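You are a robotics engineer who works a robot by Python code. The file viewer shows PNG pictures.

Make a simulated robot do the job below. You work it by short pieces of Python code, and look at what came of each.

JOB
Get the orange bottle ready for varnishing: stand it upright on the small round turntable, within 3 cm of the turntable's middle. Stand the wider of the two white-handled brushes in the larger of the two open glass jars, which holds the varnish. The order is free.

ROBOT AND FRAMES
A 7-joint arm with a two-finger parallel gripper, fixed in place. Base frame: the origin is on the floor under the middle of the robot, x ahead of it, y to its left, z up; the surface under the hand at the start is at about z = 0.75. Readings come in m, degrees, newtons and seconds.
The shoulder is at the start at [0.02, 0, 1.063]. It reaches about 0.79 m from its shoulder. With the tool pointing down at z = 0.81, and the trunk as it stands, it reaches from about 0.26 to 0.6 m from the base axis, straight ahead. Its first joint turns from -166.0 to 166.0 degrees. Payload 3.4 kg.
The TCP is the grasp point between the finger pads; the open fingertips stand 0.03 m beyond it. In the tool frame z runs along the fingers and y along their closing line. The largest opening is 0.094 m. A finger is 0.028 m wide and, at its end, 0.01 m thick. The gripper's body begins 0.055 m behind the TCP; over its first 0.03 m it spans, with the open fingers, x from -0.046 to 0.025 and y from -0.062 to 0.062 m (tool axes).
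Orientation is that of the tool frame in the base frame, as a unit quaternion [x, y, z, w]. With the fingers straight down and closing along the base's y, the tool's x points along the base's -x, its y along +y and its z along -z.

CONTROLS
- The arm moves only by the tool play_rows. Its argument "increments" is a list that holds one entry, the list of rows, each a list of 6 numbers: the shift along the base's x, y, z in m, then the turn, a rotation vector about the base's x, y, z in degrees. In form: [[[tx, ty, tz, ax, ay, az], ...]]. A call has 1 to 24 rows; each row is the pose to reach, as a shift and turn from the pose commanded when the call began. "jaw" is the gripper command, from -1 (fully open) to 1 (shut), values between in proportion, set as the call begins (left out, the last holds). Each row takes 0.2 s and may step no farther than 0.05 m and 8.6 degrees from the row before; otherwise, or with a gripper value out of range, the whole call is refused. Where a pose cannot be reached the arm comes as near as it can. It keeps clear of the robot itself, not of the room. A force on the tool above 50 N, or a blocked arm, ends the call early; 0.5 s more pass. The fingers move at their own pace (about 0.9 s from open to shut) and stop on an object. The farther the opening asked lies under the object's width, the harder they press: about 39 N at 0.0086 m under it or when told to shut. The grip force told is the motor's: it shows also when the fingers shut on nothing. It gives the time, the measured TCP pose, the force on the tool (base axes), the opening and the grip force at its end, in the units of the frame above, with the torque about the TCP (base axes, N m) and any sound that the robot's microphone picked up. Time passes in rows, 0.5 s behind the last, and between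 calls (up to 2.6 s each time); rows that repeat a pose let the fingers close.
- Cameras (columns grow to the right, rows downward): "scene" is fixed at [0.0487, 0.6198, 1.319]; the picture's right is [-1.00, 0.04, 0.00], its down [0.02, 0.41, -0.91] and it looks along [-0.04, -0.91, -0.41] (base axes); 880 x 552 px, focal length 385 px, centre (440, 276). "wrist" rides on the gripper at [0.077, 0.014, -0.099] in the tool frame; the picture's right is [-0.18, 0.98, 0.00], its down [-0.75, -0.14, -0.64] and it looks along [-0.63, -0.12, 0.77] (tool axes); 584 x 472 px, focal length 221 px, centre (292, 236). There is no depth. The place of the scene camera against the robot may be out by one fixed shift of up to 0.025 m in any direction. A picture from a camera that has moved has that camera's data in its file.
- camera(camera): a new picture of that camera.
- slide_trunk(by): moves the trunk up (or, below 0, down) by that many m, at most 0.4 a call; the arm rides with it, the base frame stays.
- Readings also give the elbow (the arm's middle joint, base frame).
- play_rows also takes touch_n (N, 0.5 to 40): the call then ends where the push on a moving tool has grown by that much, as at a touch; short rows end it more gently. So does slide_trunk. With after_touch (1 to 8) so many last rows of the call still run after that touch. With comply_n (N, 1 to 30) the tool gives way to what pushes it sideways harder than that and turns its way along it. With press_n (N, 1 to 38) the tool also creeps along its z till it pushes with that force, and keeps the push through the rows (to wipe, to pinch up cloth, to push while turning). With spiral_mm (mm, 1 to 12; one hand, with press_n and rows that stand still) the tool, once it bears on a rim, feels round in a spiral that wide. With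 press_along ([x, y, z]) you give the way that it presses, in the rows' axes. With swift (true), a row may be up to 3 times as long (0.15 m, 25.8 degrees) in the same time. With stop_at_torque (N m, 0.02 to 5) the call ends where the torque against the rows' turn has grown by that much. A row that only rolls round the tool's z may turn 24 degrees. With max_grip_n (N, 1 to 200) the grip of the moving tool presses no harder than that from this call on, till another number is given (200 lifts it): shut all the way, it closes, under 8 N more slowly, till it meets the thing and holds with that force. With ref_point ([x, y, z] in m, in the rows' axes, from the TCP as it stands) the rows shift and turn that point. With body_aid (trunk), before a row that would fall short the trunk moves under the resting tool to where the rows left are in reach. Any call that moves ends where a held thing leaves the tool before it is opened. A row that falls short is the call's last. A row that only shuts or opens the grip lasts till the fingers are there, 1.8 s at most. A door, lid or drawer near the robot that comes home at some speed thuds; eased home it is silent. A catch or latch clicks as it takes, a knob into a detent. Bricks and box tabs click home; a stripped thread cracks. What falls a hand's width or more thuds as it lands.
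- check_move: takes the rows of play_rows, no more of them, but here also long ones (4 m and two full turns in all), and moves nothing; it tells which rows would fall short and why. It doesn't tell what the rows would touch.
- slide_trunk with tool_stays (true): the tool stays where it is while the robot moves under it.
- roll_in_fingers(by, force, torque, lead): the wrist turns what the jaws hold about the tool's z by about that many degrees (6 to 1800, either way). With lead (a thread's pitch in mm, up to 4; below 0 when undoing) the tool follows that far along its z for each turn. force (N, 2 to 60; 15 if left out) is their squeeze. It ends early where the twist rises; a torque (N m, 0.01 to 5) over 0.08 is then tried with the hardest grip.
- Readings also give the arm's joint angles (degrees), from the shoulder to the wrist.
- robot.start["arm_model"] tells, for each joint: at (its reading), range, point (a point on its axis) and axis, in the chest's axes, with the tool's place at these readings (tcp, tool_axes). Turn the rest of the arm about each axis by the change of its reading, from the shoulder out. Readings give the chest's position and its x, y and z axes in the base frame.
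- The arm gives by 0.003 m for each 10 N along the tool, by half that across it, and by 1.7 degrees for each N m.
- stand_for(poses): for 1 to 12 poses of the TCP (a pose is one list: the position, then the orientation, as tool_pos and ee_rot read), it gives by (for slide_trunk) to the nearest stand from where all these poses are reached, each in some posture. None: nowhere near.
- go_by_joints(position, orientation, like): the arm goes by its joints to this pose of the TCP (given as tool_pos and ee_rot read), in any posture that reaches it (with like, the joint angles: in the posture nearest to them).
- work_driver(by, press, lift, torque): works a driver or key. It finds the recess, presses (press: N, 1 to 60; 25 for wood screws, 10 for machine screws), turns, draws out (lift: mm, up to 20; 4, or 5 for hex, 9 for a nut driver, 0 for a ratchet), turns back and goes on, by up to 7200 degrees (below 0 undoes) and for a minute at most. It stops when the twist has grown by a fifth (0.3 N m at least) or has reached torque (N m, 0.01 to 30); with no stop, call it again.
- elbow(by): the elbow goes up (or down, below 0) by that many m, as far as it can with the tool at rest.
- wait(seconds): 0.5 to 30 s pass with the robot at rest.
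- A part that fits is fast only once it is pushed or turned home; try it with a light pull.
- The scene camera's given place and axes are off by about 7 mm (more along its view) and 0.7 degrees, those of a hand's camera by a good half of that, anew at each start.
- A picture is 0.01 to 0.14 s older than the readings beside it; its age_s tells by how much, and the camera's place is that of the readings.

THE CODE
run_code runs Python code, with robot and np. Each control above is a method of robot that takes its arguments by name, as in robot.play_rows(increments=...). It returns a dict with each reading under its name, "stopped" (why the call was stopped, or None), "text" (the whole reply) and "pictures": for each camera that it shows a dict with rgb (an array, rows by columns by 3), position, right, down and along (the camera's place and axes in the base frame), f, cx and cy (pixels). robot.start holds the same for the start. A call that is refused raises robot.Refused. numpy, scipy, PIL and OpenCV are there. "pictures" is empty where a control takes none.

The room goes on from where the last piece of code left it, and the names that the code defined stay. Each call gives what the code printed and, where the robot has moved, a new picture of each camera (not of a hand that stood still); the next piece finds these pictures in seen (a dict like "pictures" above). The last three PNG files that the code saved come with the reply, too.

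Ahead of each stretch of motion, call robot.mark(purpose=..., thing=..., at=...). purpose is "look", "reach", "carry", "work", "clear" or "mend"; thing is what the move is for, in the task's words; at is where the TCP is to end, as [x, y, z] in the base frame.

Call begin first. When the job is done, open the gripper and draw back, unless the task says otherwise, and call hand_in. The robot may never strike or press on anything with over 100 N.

Request:
begin()

```text
The code runs in /workdir/runs/start0.
time: 0.0
tool_pos: [0.3837, 0.1841, 1.163]
ee_rot: [0.0, 1.0, 0.0, -0.001]
force: [0.6, 0.5, 0.3]
wrist_torque: [-0.01, 0.03, -0.02]
width: 0.094
grasp_force: 0.0
joint angles: [-27.2, 21.1, 1.4, 72.2, 8.6, 86.6, 20.0]
elbow: [0.1493, 0.0691, 1.3495]
trunk travel left (down, up): [-0.182, 0.204]
chest position: [0.0007, 0.0018, 1.0611]
chest axes: [[1.0, 0.0, -0.0013], [0.0, 1.0, -0.0013], [0.0013, 0.0013, 1.0]]
at 0 s; pictures: scene, wrist
```

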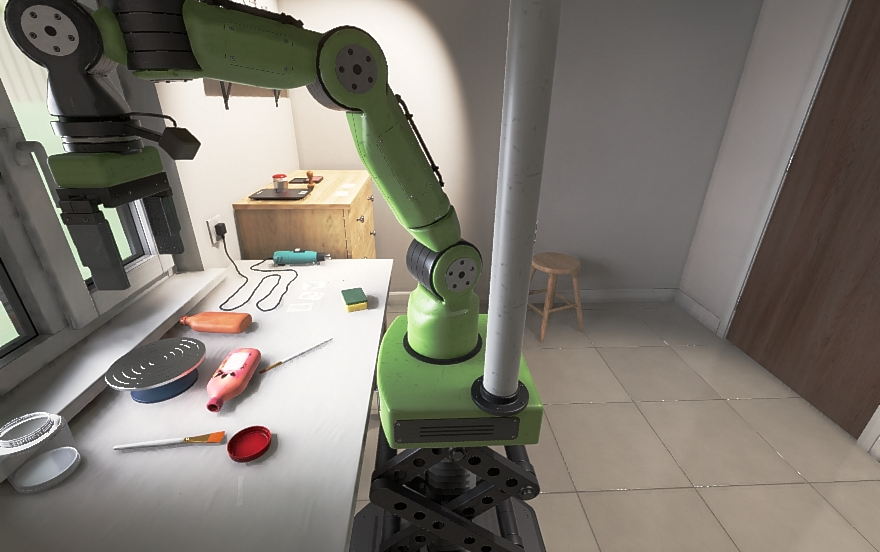

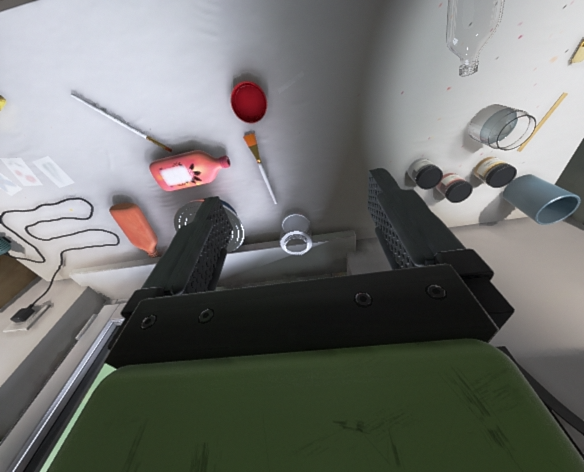

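```python
from PIL import Image
import cv2
print(robot.start.keys())
P=robot.start['pictures']
for k,v in P.items():
    print(k,{a:b for a,b in v.items() if a!='rgb'}, v['rgb'].shape)
print(robot.start['arm_model'])
def crop(p,box,s,name):
    im=Image.fromarray(p['rgb']).crop(box); im=im.resize((im.width*s,im.height*s),Image.BICUBIC); im.save(name)
crop(P['scene'],(0,240,400,552),4,'a.png')
crop(P['wrist'],(0,40,340,300),4,'b.png')
crop(P['wrist'],(370,0,584,260),5,'c.png')
```

```text
dict_keys(['stopped', 'text', 'time', 'tool_pos', 'ee_rot', 'force', 'wrist_torque', 'width', 'grasp_force', 'joint angles', 'elbow', 'trunk travel left (down, up)', 'chest position', 'chest axes', 'pictures', 'arm_model'])
scene {'position': array([0.0487, 0.6198, 1.319 ]), 'right': array([-0.999 ,  0.0444,  0.    ]), 'down': array([ 0.0184,  0.4142, -0.91  ]), 'along': array([-0.0404, -0.9091, -0.4146]), 'f': 385.0, 'cx': 440.0, 'cy': 276.0, 'age_s': 0.094} (552, 880, 3)
wrist {'position': array([0.3063, 0.1984, 1.2621]), 'right': array([1.838e-01, 9.830e-01, 6.000e-04]), 'down': array([ 0.7539, -0.1413,  0.6416]), 'along': array([ 0.6308, -0.1175, -0.767 ]), 'f': 221.3, 'cx': 292.0, 'cy': 236.0, 'age_s': 0.089} (472, 584, 3)
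{'at': [-27.24, 21.11, 1.43, 72.22, 8.57, 86.61, 20.02], 'range': [[-164.0, 164.0], [-84.0, 118.0], [-147.0, 147.0], [2.0, 147.0], [-84.0, 84.0], [-115.0, 115.0], [-172.0, 172.0]], 'point': [[0.0188, -0.0012, -0.1535], [0.0186, -0.0014, 0.0008], [0.0495, 0.0144, 0.0909], [0.1496, 0.0668, 0.2889], [0.3138, 0.156, 0.3129], [0.3812, 0.1805, 0.3088], [0.3813, 0.1806, 0.2388]], 'axis': [[0.0013, 0.0013, -1.0], [-0.4577, 0.8891, 0.0006], [0.3191, 0.1636, 0.9335], [-0.4782, 0.8782, 0.0095], [-0.054, -0.0186, -0.9984], [-0.3423, 0.9396, 0.001], [0.0015, 0.0017, -1.0]], 'slides': [False, False, False, False, False, False, False], 'tcp': [0.3815, 0.1809, 0.1038], 'tool_axes': [[-1.0, 0.0, -0.0015], [0.0, 1.0, 0.0017], [0.0015, 0.0017, -1.0]]}
at 0 s; pictures: a.png, b.png, c.png
```

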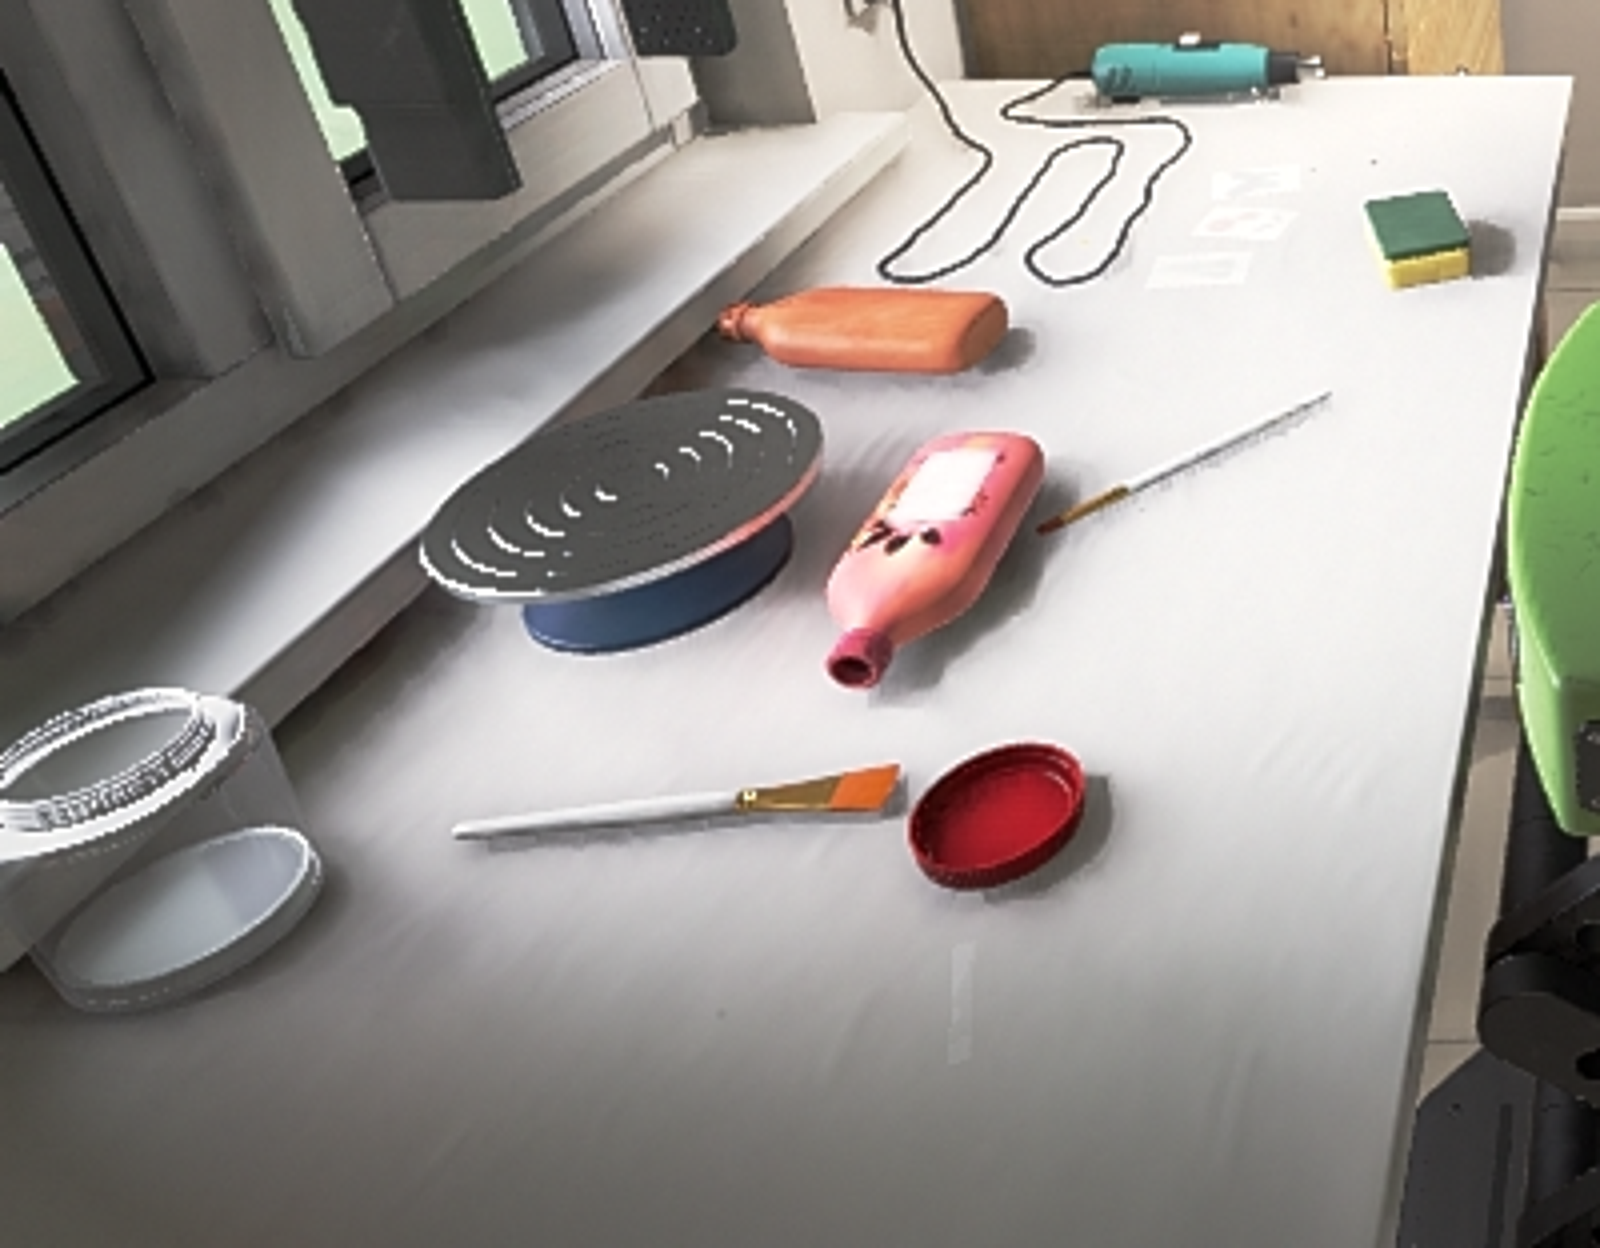

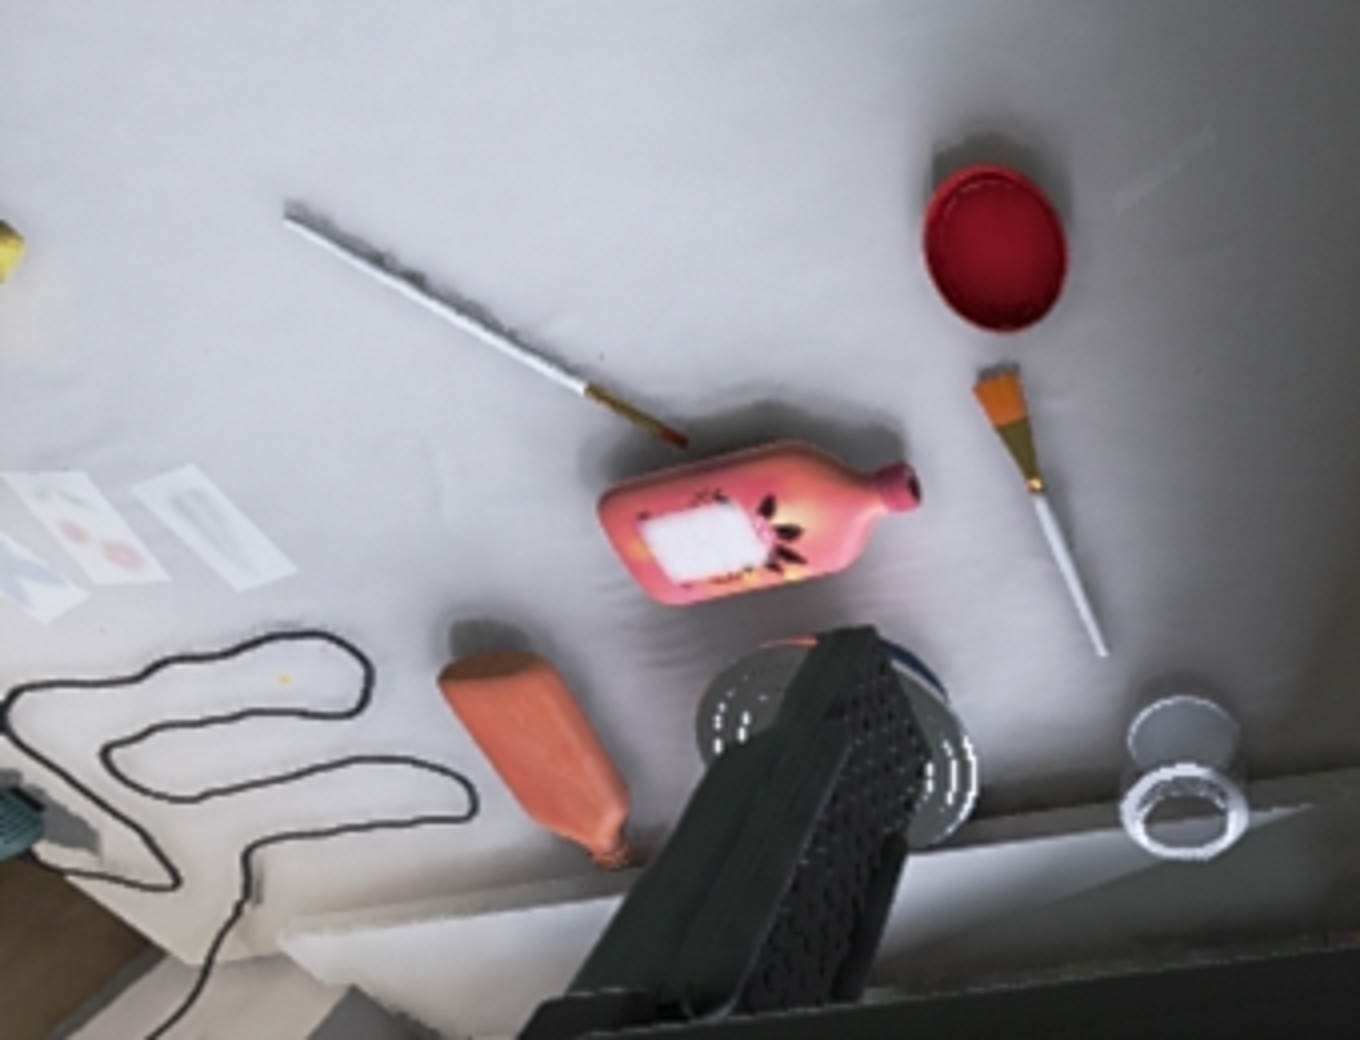

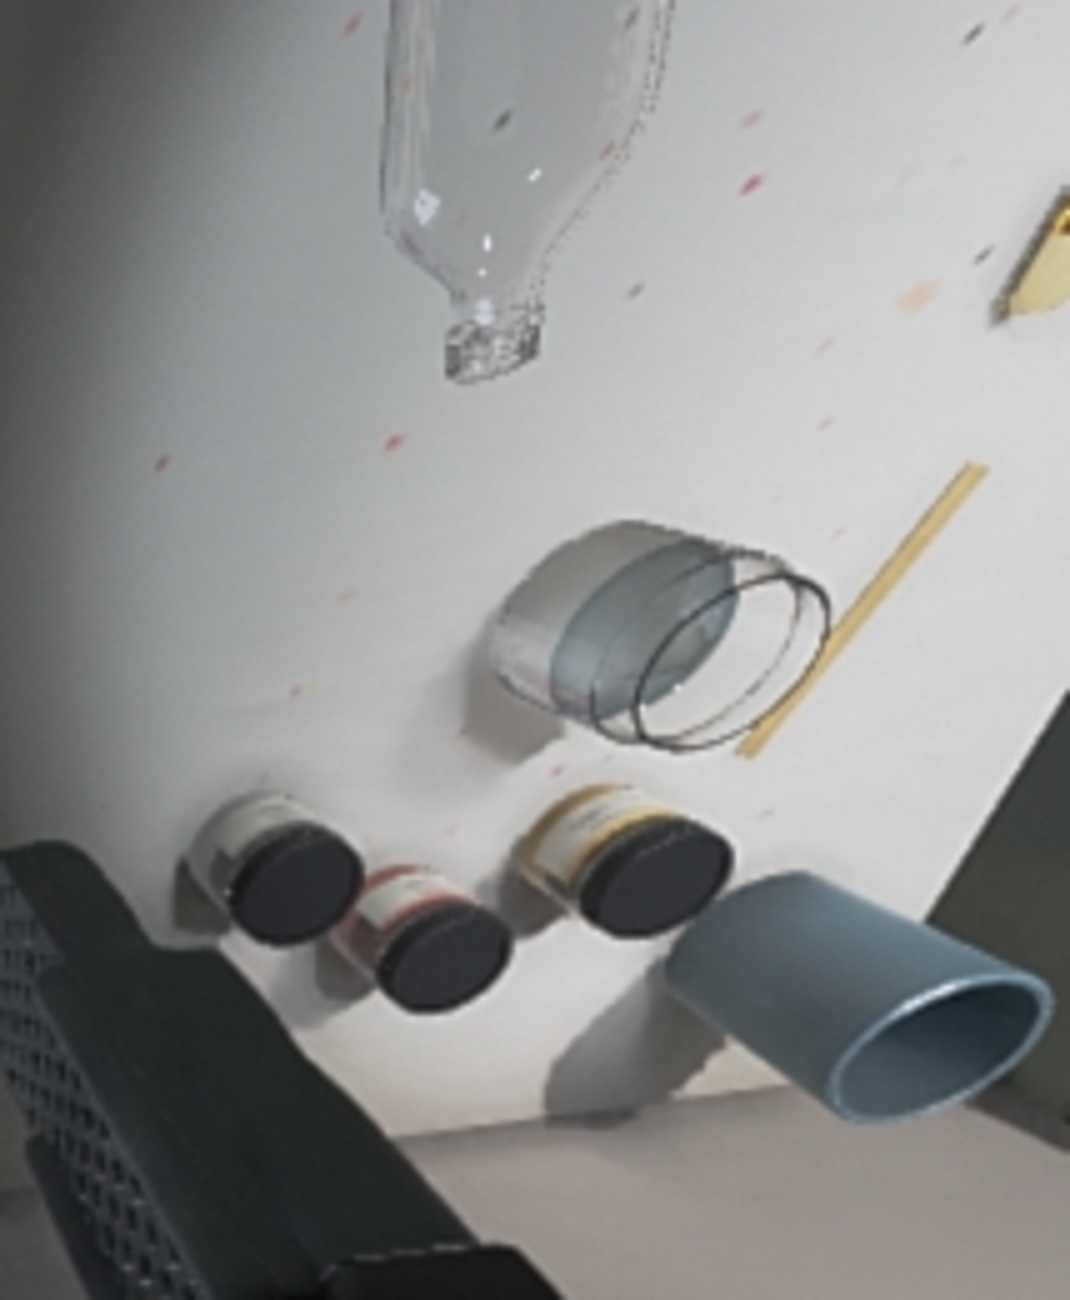

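```python
from scipy.spatial.transform import Rotation as R
np.set_printoptions(precision=4,suppress=True)
def ray(p,u,v):
    d=np.array(p['along'])+np.array(p['right'])*(u-p['cx'])/p['f']+np.array(p['down'])*(v-p['cy'])/p['f']
    return np.array(p['position']),d/np.linalg.norm(d)
def onz(p,u,v,z):
    o,d=ray(p,u,v); return o+d*(z-o[2])/d[2]
def proj(p,X):
    d=np.atleast_2d(X)-np.array(p['position']); z=d@np.array(p['along'])
    return np.stack([p['cx']+p['f']*(d@np.array(p['right']))/z,p['cy']+p['f']*(d@np.array(p['down']))/z],-1)
def tri(obs):
    A=np.zeros((3,3));b=np.zeros(3);rs=[]
    for p,u,v in obs:
        o,d=ray(p,u,v);M=np.eye(3)-np.outer(d,d);A+=M;b+=M@o;rs.append((o,M))
    X=np.linalg.solve(A,b)
    return X,[round(float(np.linalg.norm(M@(X-o))),4) for o,M in rs]
S0,W0=P['scene'],P['wrist']
s=lambda x,y:(S0,x/4,240+y/4)
w=lambda x,y:(W0,x/4,40+y/4)
c=lambda x,y:(W0,370+x/5,y/5)
for n,a,b in [('wide brush end',s(453,833),w(1104,656)),('wide ferrule',s(747,798),w(1036,485)),('wide tip',s(892,787),w(996,380)),('thin end',s(1331,395),w(285,220)),('thin tip',s(1038,530),w(688,443)),('thin ferr',s(1127,491),w(587,391)),('pink mouth',s(852,668),w(914,487)),('lid',s(997,806),w(996,248)),('orange mouth',s(722,322),w(615,864)),('orange base',s(985,333),w(495,668)),('jar top',s(95,755),w(1186,820)),('jar liquid',s(182,908),w(1184,738)),('turntable',s(632,482),w(838,745))]:
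    print(n,*tri([a,b]),onz(*a,0.755),onz(*b,0.755))
for z in (0.75,0.80,0.82,0.84):
    print(z,[onz(*c(*q),z) for q in [(640,720),(828,600),(770,575),(690,750)]])
print([onz(*c(*q),0.75) for q in [(490,660),(620,522),(540,570)]])
print([onz(*w(*q),0.755) for q in [(1128,740),(1240,735),(1184,697)]])
```

```text
wide brush end [0.6049 0.1    0.7581] [0.0005, 0.0005] [0.6085 0.0972 0.755 ] [0.6062 0.0992 0.755 ]
wide ferrule [0.4842 0.0881 0.7603] [0.0001, 0.0001] [0.4884 0.083  0.755 ] [0.4861 0.0869 0.755 ]
wide tip [0.4251 0.0815 0.7566] [0.0011, 0.0011] [0.4252 0.0795 0.755 ] [0.4264 0.0817 0.755 ]
thin end [ 0.2915 -0.239   0.7524] [0.0007, 0.0007] [ 0.2901 -0.2358  0.755 ] [ 0.2921 -0.2361  0.755 ]
thin tip [ 0.4244 -0.0961  0.7616] [0.0008, 0.0008] [ 0.4283 -0.1052  0.755 ] [ 0.4266 -0.0996  0.755 ]
thin ferr [ 0.3905 -0.14    0.7541] [0.0007, 0.0007] [ 0.3895 -0.1393  0.755 ] [ 0.3909 -0.1389  0.755 ]
pink mouth [0.4667 0.0232 0.7747] [0.001, 0.001] [0.4808 0.0012 0.755 ] [0.4741 0.0166 0.755 ]
lid [0.366  0.1028 0.7659] [0.0002, 0.0002] [0.3724 0.0927 0.755 ] [0.3671 0.1006 0.755 ]
orange mouth [ 0.7079 -0.3094  0.7773] [0.0025, 0.0025] [ 0.7378 -0.3472  0.755 ] [ 0.7238 -0.3337  0.755 ]
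orange base [ 0.5278 -0.2841  0.7779] [0.002, 0.002] [ 0.5466 -0.3239  0.755 ] [ 0.5399 -0.3056  0.755 ]
jar top [0.678  0.1416 0.8507] [0.0019, 0.0019] [0.81   0.0433 0.755 ] [0.7616 0.1277 0.755 ]
jar liquid [0.6778 0.1422 0.7667] [0.0028, 0.0028] [0.695 0.132 0.755] [0.6833 0.1399 0.755 ]
turntable [ 0.5995 -0.0608  0.828 ] [0.0045, 0.0045] [ 0.6871 -0.1612  0.755 ] [ 0.6436 -0.1061  0.755 ]
0.75 [array([0.5484, 0.6228, 0.75  ]), array([0.5097, 0.6808, 0.75  ]), array([0.4948, 0.6523, 0.75  ]), array([0.5671, 0.6506, 0.75  ])]
0.8 [array([0.5248, 0.5814, 0.8   ]), array([0.4898, 0.6337, 0.8   ]), array([0.4764, 0.608 , 0.8   ]), array([0.5416, 0.6064, 0.8   ])]
0.82 [array([0.5153, 0.5648, 0.82  ]), array([0.4819, 0.6148, 0.82  ]), array([0.4691, 0.5903, 0.82  ]), array([0.5314, 0.5888, 0.82  ])]
0.84 [array([0.5059, 0.5482, 0.84  ]), array([0.4739, 0.596 , 0.84  ]), array([0.4617, 0.5726, 0.84  ]), array([0.5212, 0.5711, 0.84  ])]
[array([0.509 , 0.5487, 0.75  ]), array([0.4625, 0.5837, 0.75  ]), array([0.4753, 0.558 , 0.75  ])]
[array([0.6776, 0.1001, 0.755 ]), array([0.688 , 0.1796, 0.755 ]), array([0.6484, 0.146 , 0.755 ])]
at 0 s; pictures: none, as the robot has not moved
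```

```python
def ortho(p,z,xr=(0.15,0.85),yr=(-0.6,0.3),res=0.00075,grid=0.05):
    xs=np.arange(xr[1],xr[0],-res); ys=np.arange(yr[1],yr[0],-res)
    X,Y=np.meshgrid(xs,ys,indexing='ij')
    uv=proj(p,np.stack([X.ravel(),Y.ravel(),np.full(X.size,z)],-1)).reshape(*X.shape,2).astype(np.float32)
    im=cv2.remap(p['rgb'],uv[...,0]-0.5,uv[...,1]-0.5,cv2.INTER_CUBIC)
    ov=im.copy()
    for x in np.arange(np.ceil(xr[0]/grid)*grid,xr[1],grid):
        r=int(round((xr[1]-x)/res)); cv2.line(ov,(0,r),(im.shape[1],r),(0,120,255),1); cv2.putText(im,'%.2f'%x,(2,r-2),0,0.45,(255,255,0),1);cv2.putText(ov,'%.2f'%x,(2,r-2),0,0.45,(255,255,0),1)
    for y in np.arange(np.ceil(yr[0]/grid)*grid,yr[1],grid):
        cc=int(round((yr[1]-y)/res)); cv2.line(ov,(cc,0),(cc,im.shape[0]),(0,120,255),1); cv2.putText(im,'%.2f'%y,(cc+2,12),0,0.45,(255,255,0),1);cv2.putText(ov,'%.2f'%y,(cc+2,12),0,0.45,(255,255,0),1)
    return cv2.addWeighted(im,0.65,ov,0.35,0)
def avg(cam,n=6):
    ps=[robot.camera(camera=cam)['pictures'][cam] for i in range(n)]
    p=dict(ps[-1]); p['rgb']=np.mean([q['rgb'] for q in ps],0).round().astype(np.uint8); return p
S0=avg('scene');W0=avg('wrist')
Image.fromarray(ortho(W0,0.752)).save('a.png')
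Image.fromarray(ortho(S0,0.752)).save('b.png')
a=Image.fromarray(S0['rgb']).crop((170,300,270,345)).resize((1200,540),Image.BICUBIC)
b=Image.fromarray(W0['rgb']).crop((85,192,185,262)).resize((1200,840),Image.BICUBIC)
Image.fromarray(np.vstack([np.array(a),np.array(b)])).save('c.png')
```

```text
at 0 s; pictures: a.png, b.png, c.png
```

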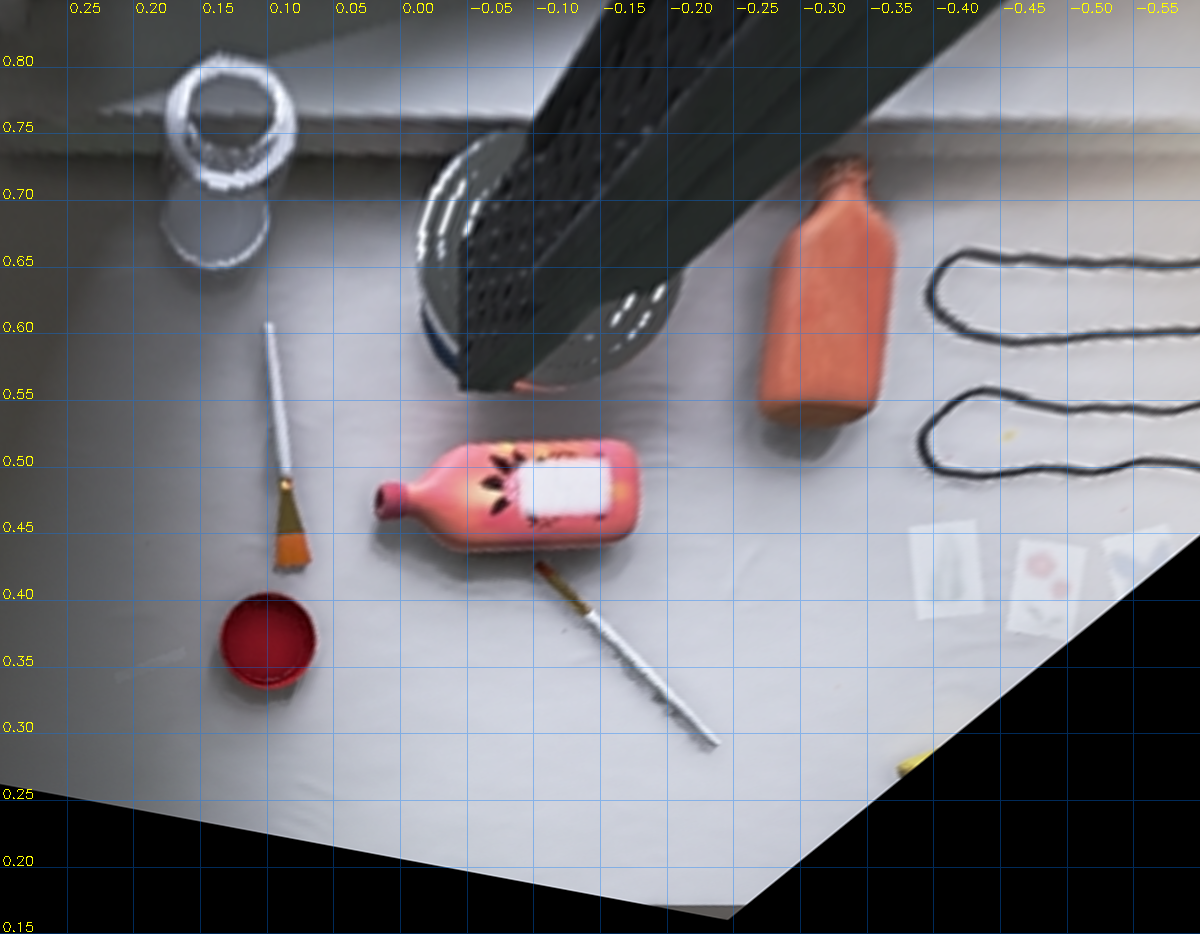

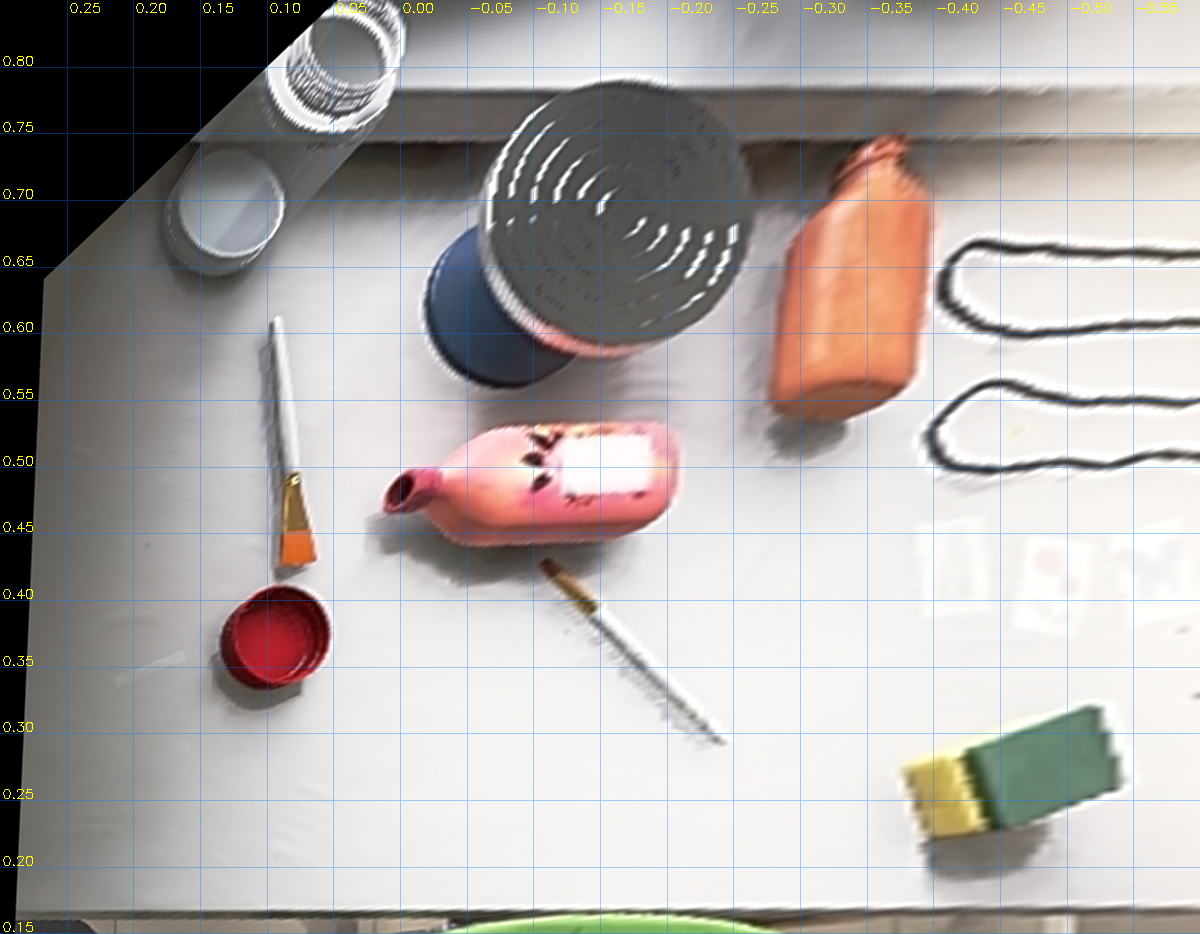

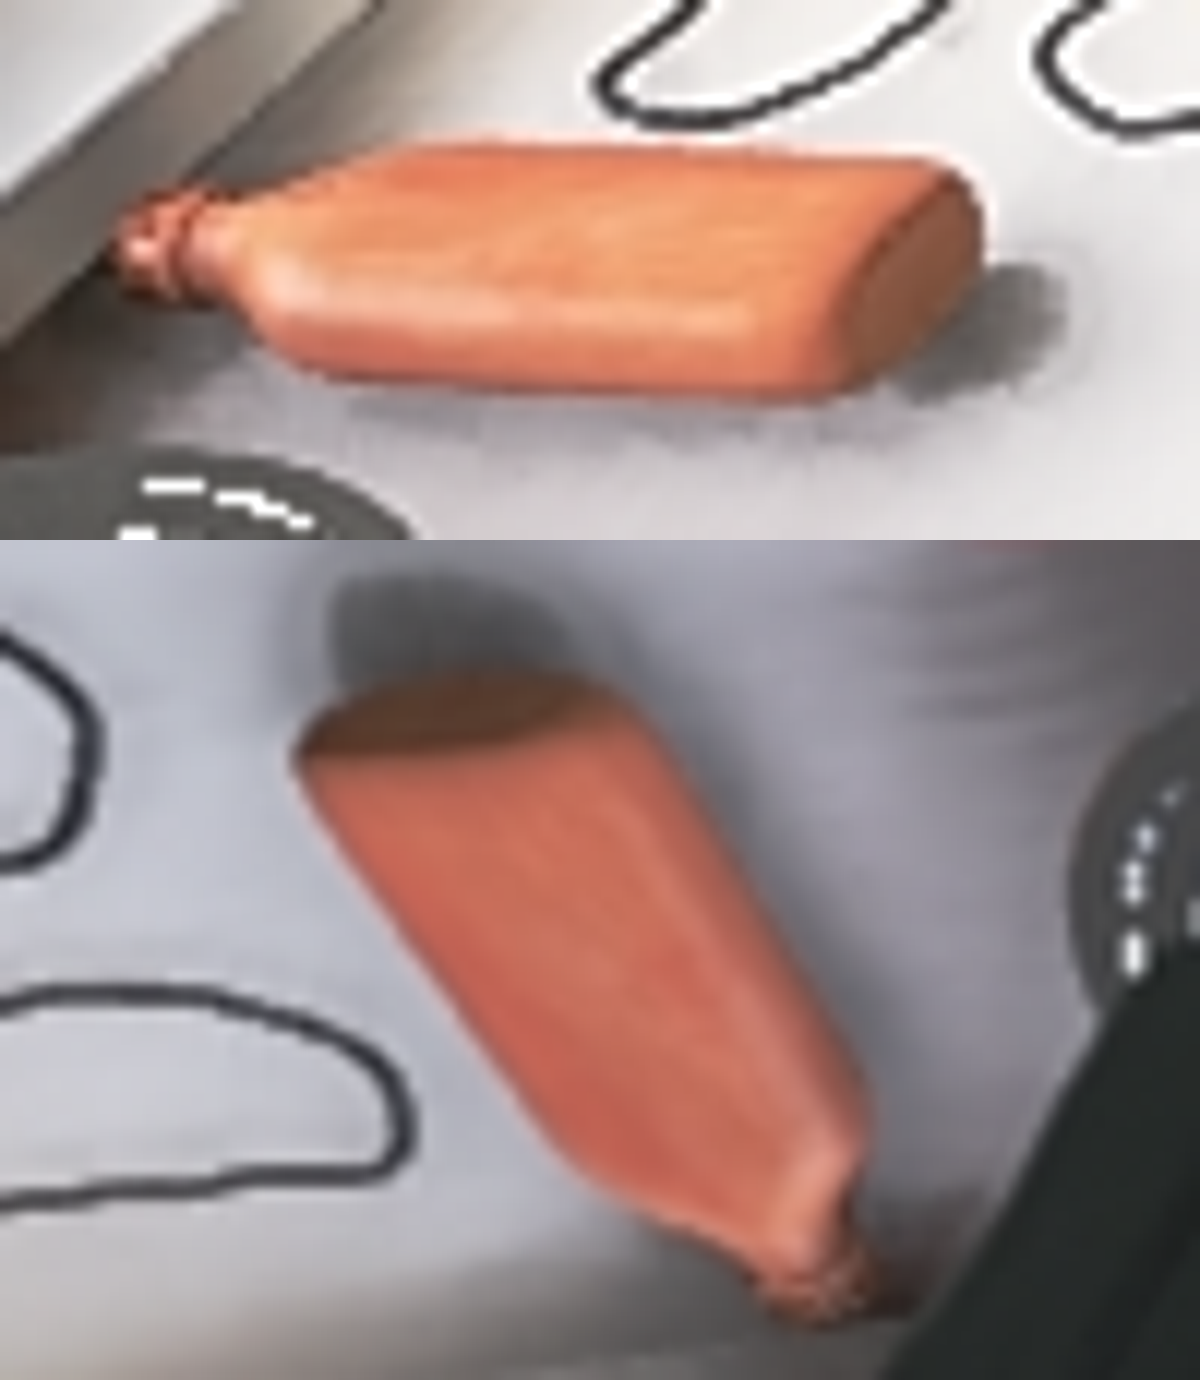

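```python
from scipy.spatial.transform import Slerp
from scipy.interpolate import PchipInterpolator
R0=R.from_quat([0,1,0,0])
def ori(yaw,pitch,roll=0):
    # pitch>0: fingers lean outward (along azimuth yaw); 90 = level
    return R.from_euler('z',yaw,degrees=True)*R.from_euler('x',roll,degrees=True)*R.from_euler('y',-pitch,degrees=True)*R0
cmd={'p':np.array(robot.start['tool_pos']),'R':R.from_quat(robot.start['ee_rot'])}
def row(p,Rr): return [*map(float,np.array(p)-cmd['p']),*map(float,(Rr*cmd['R'].inv()).as_rotvec(degrees=True))]
def pose(p,yaw,pitch): return [*map(float,p),*map(float,ori(yaw,pitch).as_quat())]
for n,p,y,t in [('brush',(0.574,0.097,0.782),6,0),('brush',(0.574,0.097,0.782),6,-4),('jar hi',(0.70,0.142,1.03),12,72),('jar',(0.688,0.142,0.906),12,72),
  ('bot0',(0.56,-0.289,0.782),-7,0),('bot',(0.56,-0.289,0.782),-7,10),('bot',(0.595,-0.293,0.78),-7,18),('bot',(0.595,-0.293,0.78),-7,22),('bot',(0.595,-0.293,0.78),-7,28),
  ('re',(0.45,-0.27,0.785),30,-30),('re',(0.43,-0.29,0.785),0,-20),('re',(0.43,-0.28,0.785),15,-30),('tt',(0.605,-0.073,0.91),10,60)]:
    print(n,p,y,t,robot.stand_for(poses=[pose(p,y,t)])['text'])
# window frame
print(onz(*s(300,358),0.83),onz(*s(20,620),0.795),onz(*s(690,145),0.795))
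print(tri([s(690,145),w(355,987)]))
```

```text
brush (0.574, 0.097, 0.782) 6 0 by: None
brush (0.574, 0.097, 0.782) 6 -4 by: None
jar hi (0.7, 0.142, 1.03) 12 72 by: 0.0
jar (0.688, 0.142, 0.906) 12 72 by: -0.1
bot0 (0.56, -0.289, 0.782) -7 0 by: None
bot (0.56, -0.289, 0.782) -7 10 by: None
bot (0.595, -0.293, 0.78) -7 18 by: None
bot (0.595, -0.293, 0.78) -7 22 by: None
bot (0.595, -0.293, 0.78) -7 28 by: None
re (0.45, -0.27, 0.785) 30 -30 by: None
re (0.43, -0.29, 0.785) 0 -20 by: None
re (0.43, -0.28, 0.785) 15 -30 by: None
tt (0.605, -0.073, 0.91) 10 60 by: 0.0
[ 0.8705 -0.1879  0.83  ] [ 0.8725 -0.0061  0.795 ] [ 0.8737 -0.5661  0.795 ]
(array([ 0.6442, -0.2963,  0.9406]), [0.0381, 0.0381])
at 0 s; pictures: scene, wrist
```

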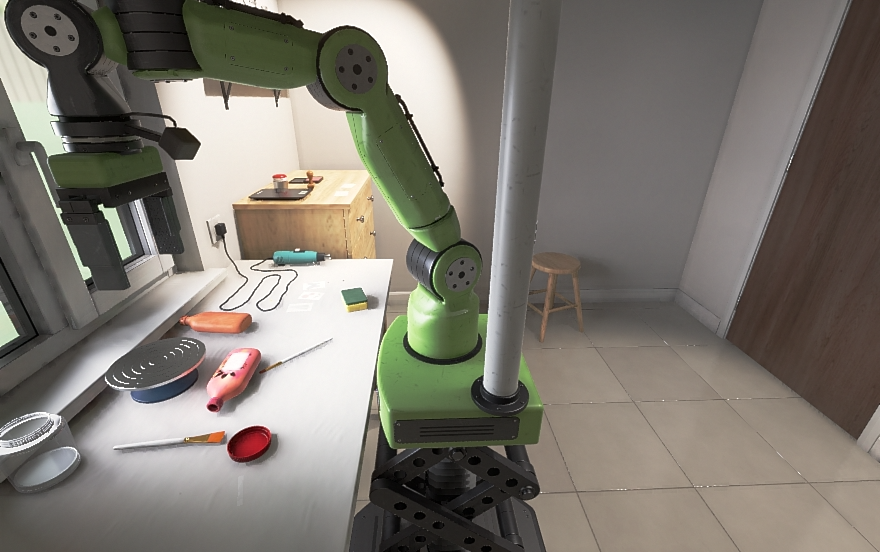

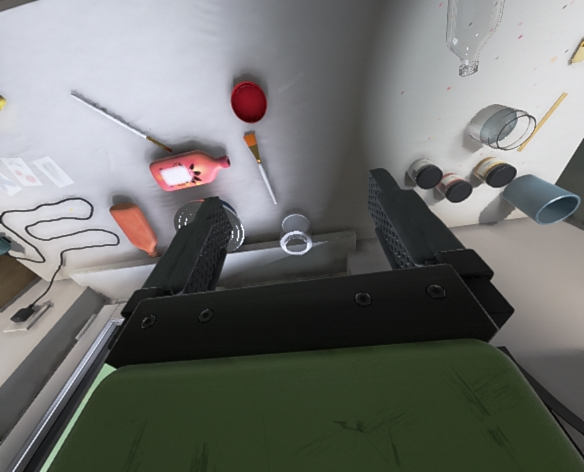

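```python
from scipy.optimize import least_squares
AM=robot.start['arm_model']
q0=np.array(AM['at']);rng=np.array(AM['range']);pts=np.array(AM['point']);axs=np.array(AM['axis']);axs/=np.linalg.norm(axs,axis=1)[:,None]
def fk(q,cz=1.0611):
    Rm=np.eye(3);t=np.zeros(3);js=[]
    for i in range(7):
        js.append(Rm@pts[i]+t)
        Ri=R.from_rotvec(axs[i]*np.radians(q[i]-q0[i])).as_matrix()
        t=t+Rm@(pts[i]-Ri@pts[i]);Rm=Rm@Ri
    o=np.array([0.0022,0.003,cz-0.002])
    return Rm@np.array(AM['tcp'])+t+o,Rm@np.array(AM['tool_axes']).T,np.array(js)+o
def ik(p,Rr,qs,cz=1.0611):
    def f(q):
        a,b,_=fk(q,cz); return np.r_[(a-p)*1000,R.from_matrix(b@Rr.as_matrix().T).as_rotvec(degrees=True)*3,(q-qs)*0.01]
    r=least_squares(f,np.clip(qs,rng[:,0]+.1,rng[:,1]-.1),bounds=(rng[:,0],rng[:,1]))
    return r.x,np.linalg.norm(r.fun[:6])
for n,p,y,t in [('brush',(0.574,0.097,0.782),6,0),('brush',(0.56,0.097,0.782),6,0),('brush',(0.574,0.097,0.782),6,5),('jar',(0.688,0.142,0.906),12,72),
  ('bot',(0.56,-0.289,0.782),-7,12),('bot',(0.595,-0.293,0.78),-7,22),('bot',(0.595,-0.293,0.78),-7,28),
  ('re',(0.45,-0.27,0.785),30,-30),('re',(0.43,-0.29,0.785),0,-20),('re',(0.43,-0.28,0.785),15,-30),('tt',(0.605,-0.073,0.91),10,60)]:
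    q,e=ik(np.array(p),ori(y,t),q0)
    print(n,p,y,t,q.round(0),round(e,1),'\n   ',robot.check_move(increments=[[row(p,ori(y,t))]])['text'])
```

```text
brush (0.574, 0.097, 0.782) 6 0 [-10.  79.  -1.  42.  -2.  59.   5.] 0.0 
    every row is in reach
brush (0.56, 0.097, 0.782) 6 0 [-10.  75.  -1.  51.  -2.  54.   5.] 0.0 
    every row is in reach
brush (0.574, 0.097, 0.782) 6 5 [-10.  74.  -2.  54.  -2.  47.   5.] 0.0 
    every row is in reach
jar (0.688, 0.142, 0.906) 12 72 [-16.  67.  -8.  78.  -2. -36.   7.] 0.0 
    every row is in reach
bot (0.56, -0.289, 0.782) -7 12 [ 31.  85.   0.  28.  -8.  56. -17.] 0.0 
    every row is in reach
bot (0.595, -0.293, 0.78) -7 22 [ 31.  89.   4.  23.  -8.  48. -19.] 0.0 
    every row is in reach
bot (0.595, -0.293, 0.78) -7 28 [ 32.  82.  -2.  41. -16.  30. -14.] 0.0 
    every row is in reach
re (0.45, -0.27, 0.785) 30 -30 [ 18.  85. -27.  35. -15.  79. -40.] 0.0 
    every row is in reach
re (0.43, -0.29, 0.785) 0 -20 [ 29.  81. -13.  40. -11.  76. -23.] 0.0 
    every row is in reach
re (0.43, -0.28, 0.785) 15 -30 [ 23.  87. -21.  29. -11.  87. -33.] 0.0 
    every row is in reach
tt (0.605, -0.073, 0.91) 10 60 [ 16.  54.  -5. 100. -31. -28. -27.] 0.0 
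    every row is in reach
at 0 s; pictures: scene, wrist
```

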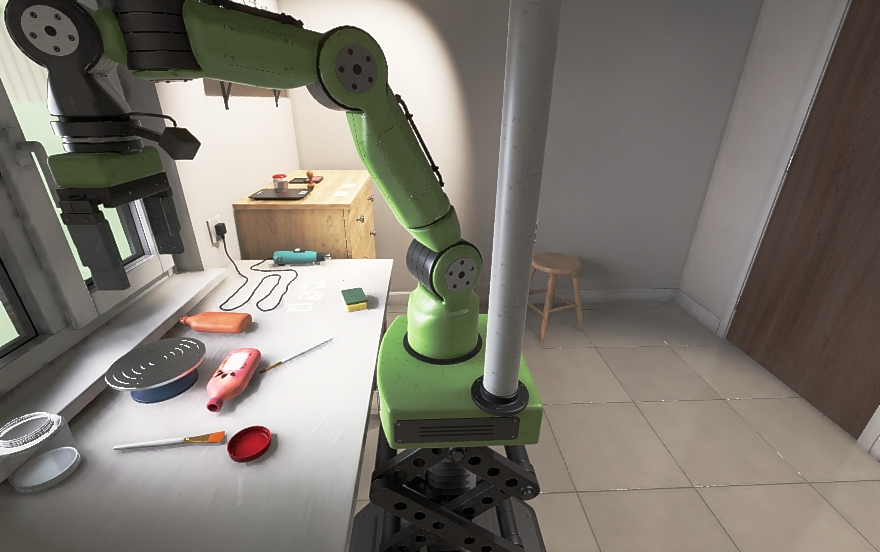

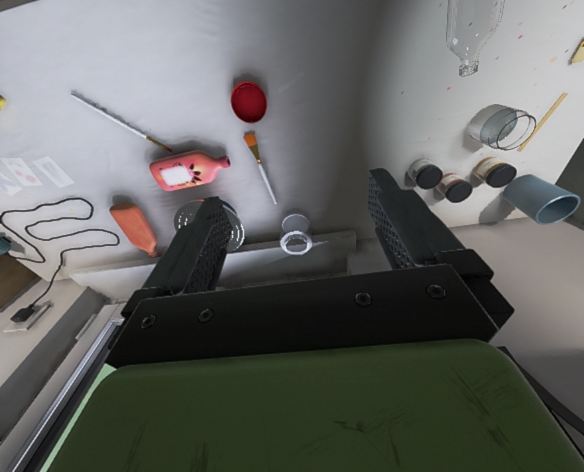

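```python
def plan(wps,step=0.035,ang=6.5,minrows=2):
    ps=[cmd['p']]+[np.array(a,float) for a,_ in wps]; Rs=[cmd['R']]+[b for _,b in wps]
    V=np.array([np.r_[a-cmd['p'],(b*cmd['R'].inv()).as_rotvec(degrees=True)] for a,b in zip(ps,Rs)])
    d=[max(np.linalg.norm(ps[i+1]-ps[i])/step,np.degrees((Rs[i+1]*Rs[i].inv()).magnitude())/ang,1e-3) for i in range(len(wps))]
    T=np.r_[0,np.cumsum(d)]; f=PchipInterpolator(T,V)
    n=int(min(24,max(minrows,np.ceil(T[-1]+1.2))))
    wt=np.ones(n)
    if n>=3: wt[0]=0.55; wt[-1]=0.4
    if n>=6: wt[-2]=0.8
    rows=f(np.cumsum(wt)/wt.sum()*T[-1]); rows[-1]=V[-1]
    return rows
def show(r):
    print({k:r.get(k) for k in ['stopped','time','tool_pos','ee_rot','force','wrist_torque','width','grasp_force','joint angles','chest position']})
    for l in r['text'].split('\n'):
        if not any(l.startswith(k) for k in ['time','tool_pos','ee_rot','force','wrist_torque','width','grasp_force','joint','elbow','trunk travel','chest']): print('  >',l)
def go(wps,step=0.035,ang=6.5,minrows=2,hold=0,**kw):
    global last
    rows=plan(wps,step,ang,minrows).tolist(); rows+= [rows[-1]]*hold
    ck=robot.check_move(increments=[rows])['text']
    if 'every row is in reach' not in ck: print('NOT MOVED',ck); return None
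    r=robot.play_rows(increments=[rows],**kw); last=r; show(r)
    if r['stopped']: cmd['p']=np.array(r['tool_pos']); cmd['R']=R.from_quat(r['ee_rot'])
    else: cmd['p']=np.array(wps[-1][0],float); cmd['R']=wps[-1][1]
    print('err',np.array(r['tool_pos'])-np.array(wps[-1][0]),(R.from_quat(r['ee_rot'])*wps[-1][1].inv()).as_rotvec(degrees=True))
    return r
def jaw(wd): return float(1-2*wd/0.094)
robot.mark(purpose='reach',thing='wider white-handled brush',at=[0.57,0.097,0.783])
r=go([((0.535,0.108,0.965),ori(6,0))],step=0.04)
```

```text
{'stopped': None, 'time': 2.8, 'tool_pos': [0.5343, 0.1074, 0.9693], 'ee_rot': [-0.052, 0.999, 0.001, 0.002], 'force': [1.1, -0.2, 0.4], 'wrist_torque': [0.02, -0.03, 0.02], 'width': 0.094, 'grasp_force': 0.0, 'joint angles': [-11.7, 51.1, -0.3, 60.6, -0.9, 68.1, 6.5], 'chest position': [0.0022, 0.0004, 1.0619]}
err [-0.0007 -0.0006  0.0043] [ 0.1264 -0.2228 -0.0407]
at 3 s; pictures: scene, wrist
```

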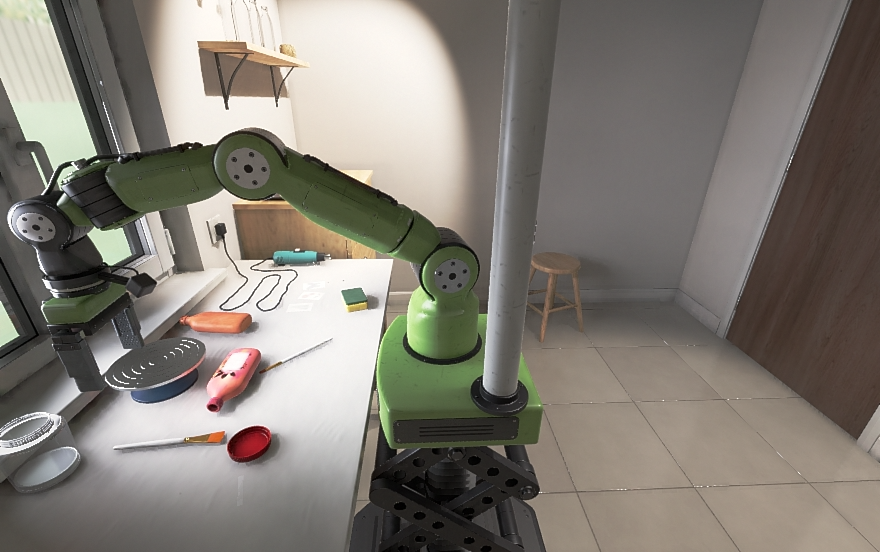

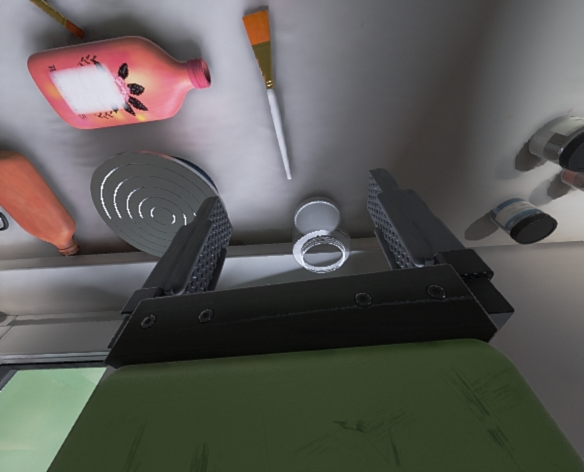

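```python
W1=avg('wrist');S1=avg('scene')
print(W1['position'],seen['wrist']['position'])
def cropi(p,box,s): 
    im=Image.fromarray(p['rgb']).crop(box); return np.array(im.resize((im.width*s,im.height*s),Image.BICUBIC))
def circ(c,r,n=48): 
    t=np.linspace(0,2*np.pi,n,endpoint=False); return np.array(c)+r*np.stack([np.cos(t),np.sin(t),0*t],-1)
def draw(im,p,box,s,X,col=(255,0,0),rad=1):
    for u,v in proj(p,X): cv2.circle(im,(int(round((u-box[0])*s)),int(round((v-box[1])*s))),rad,col,-1)
    return im
ims=[]
for p,box,sc in [(W1,(276,188,366,288),6),(W0,(273,208,318,258),12),(S0,(0,400,90,500),6)]:
    im=cropi(p,box,sc); im2=im.copy()
    draw(im2,p,box,sc,circ((0.678,0.142,0.85),0.03)); draw(im2,p,box,sc,circ((0.678,0.142,0.765),0.04),(0,255,0))
    ims.append(np.vstack([im,im2]))
Image.fromarray(np.hstack(ims)).save('a.png')
Image.fromarray(ortho(W1,0.757,(0.38,0.76),(-0.2,0.22),0.0004,0.02)).save('b.png')
Image.fromarray(cropi(W1,(80,0,320,260),5)).save('c.png')
```

```text
[0.4568 0.1152 1.067 ] [0.4568 0.1152 1.067 ]
at 3 s; pictures: a.png, b.png, c.png
```

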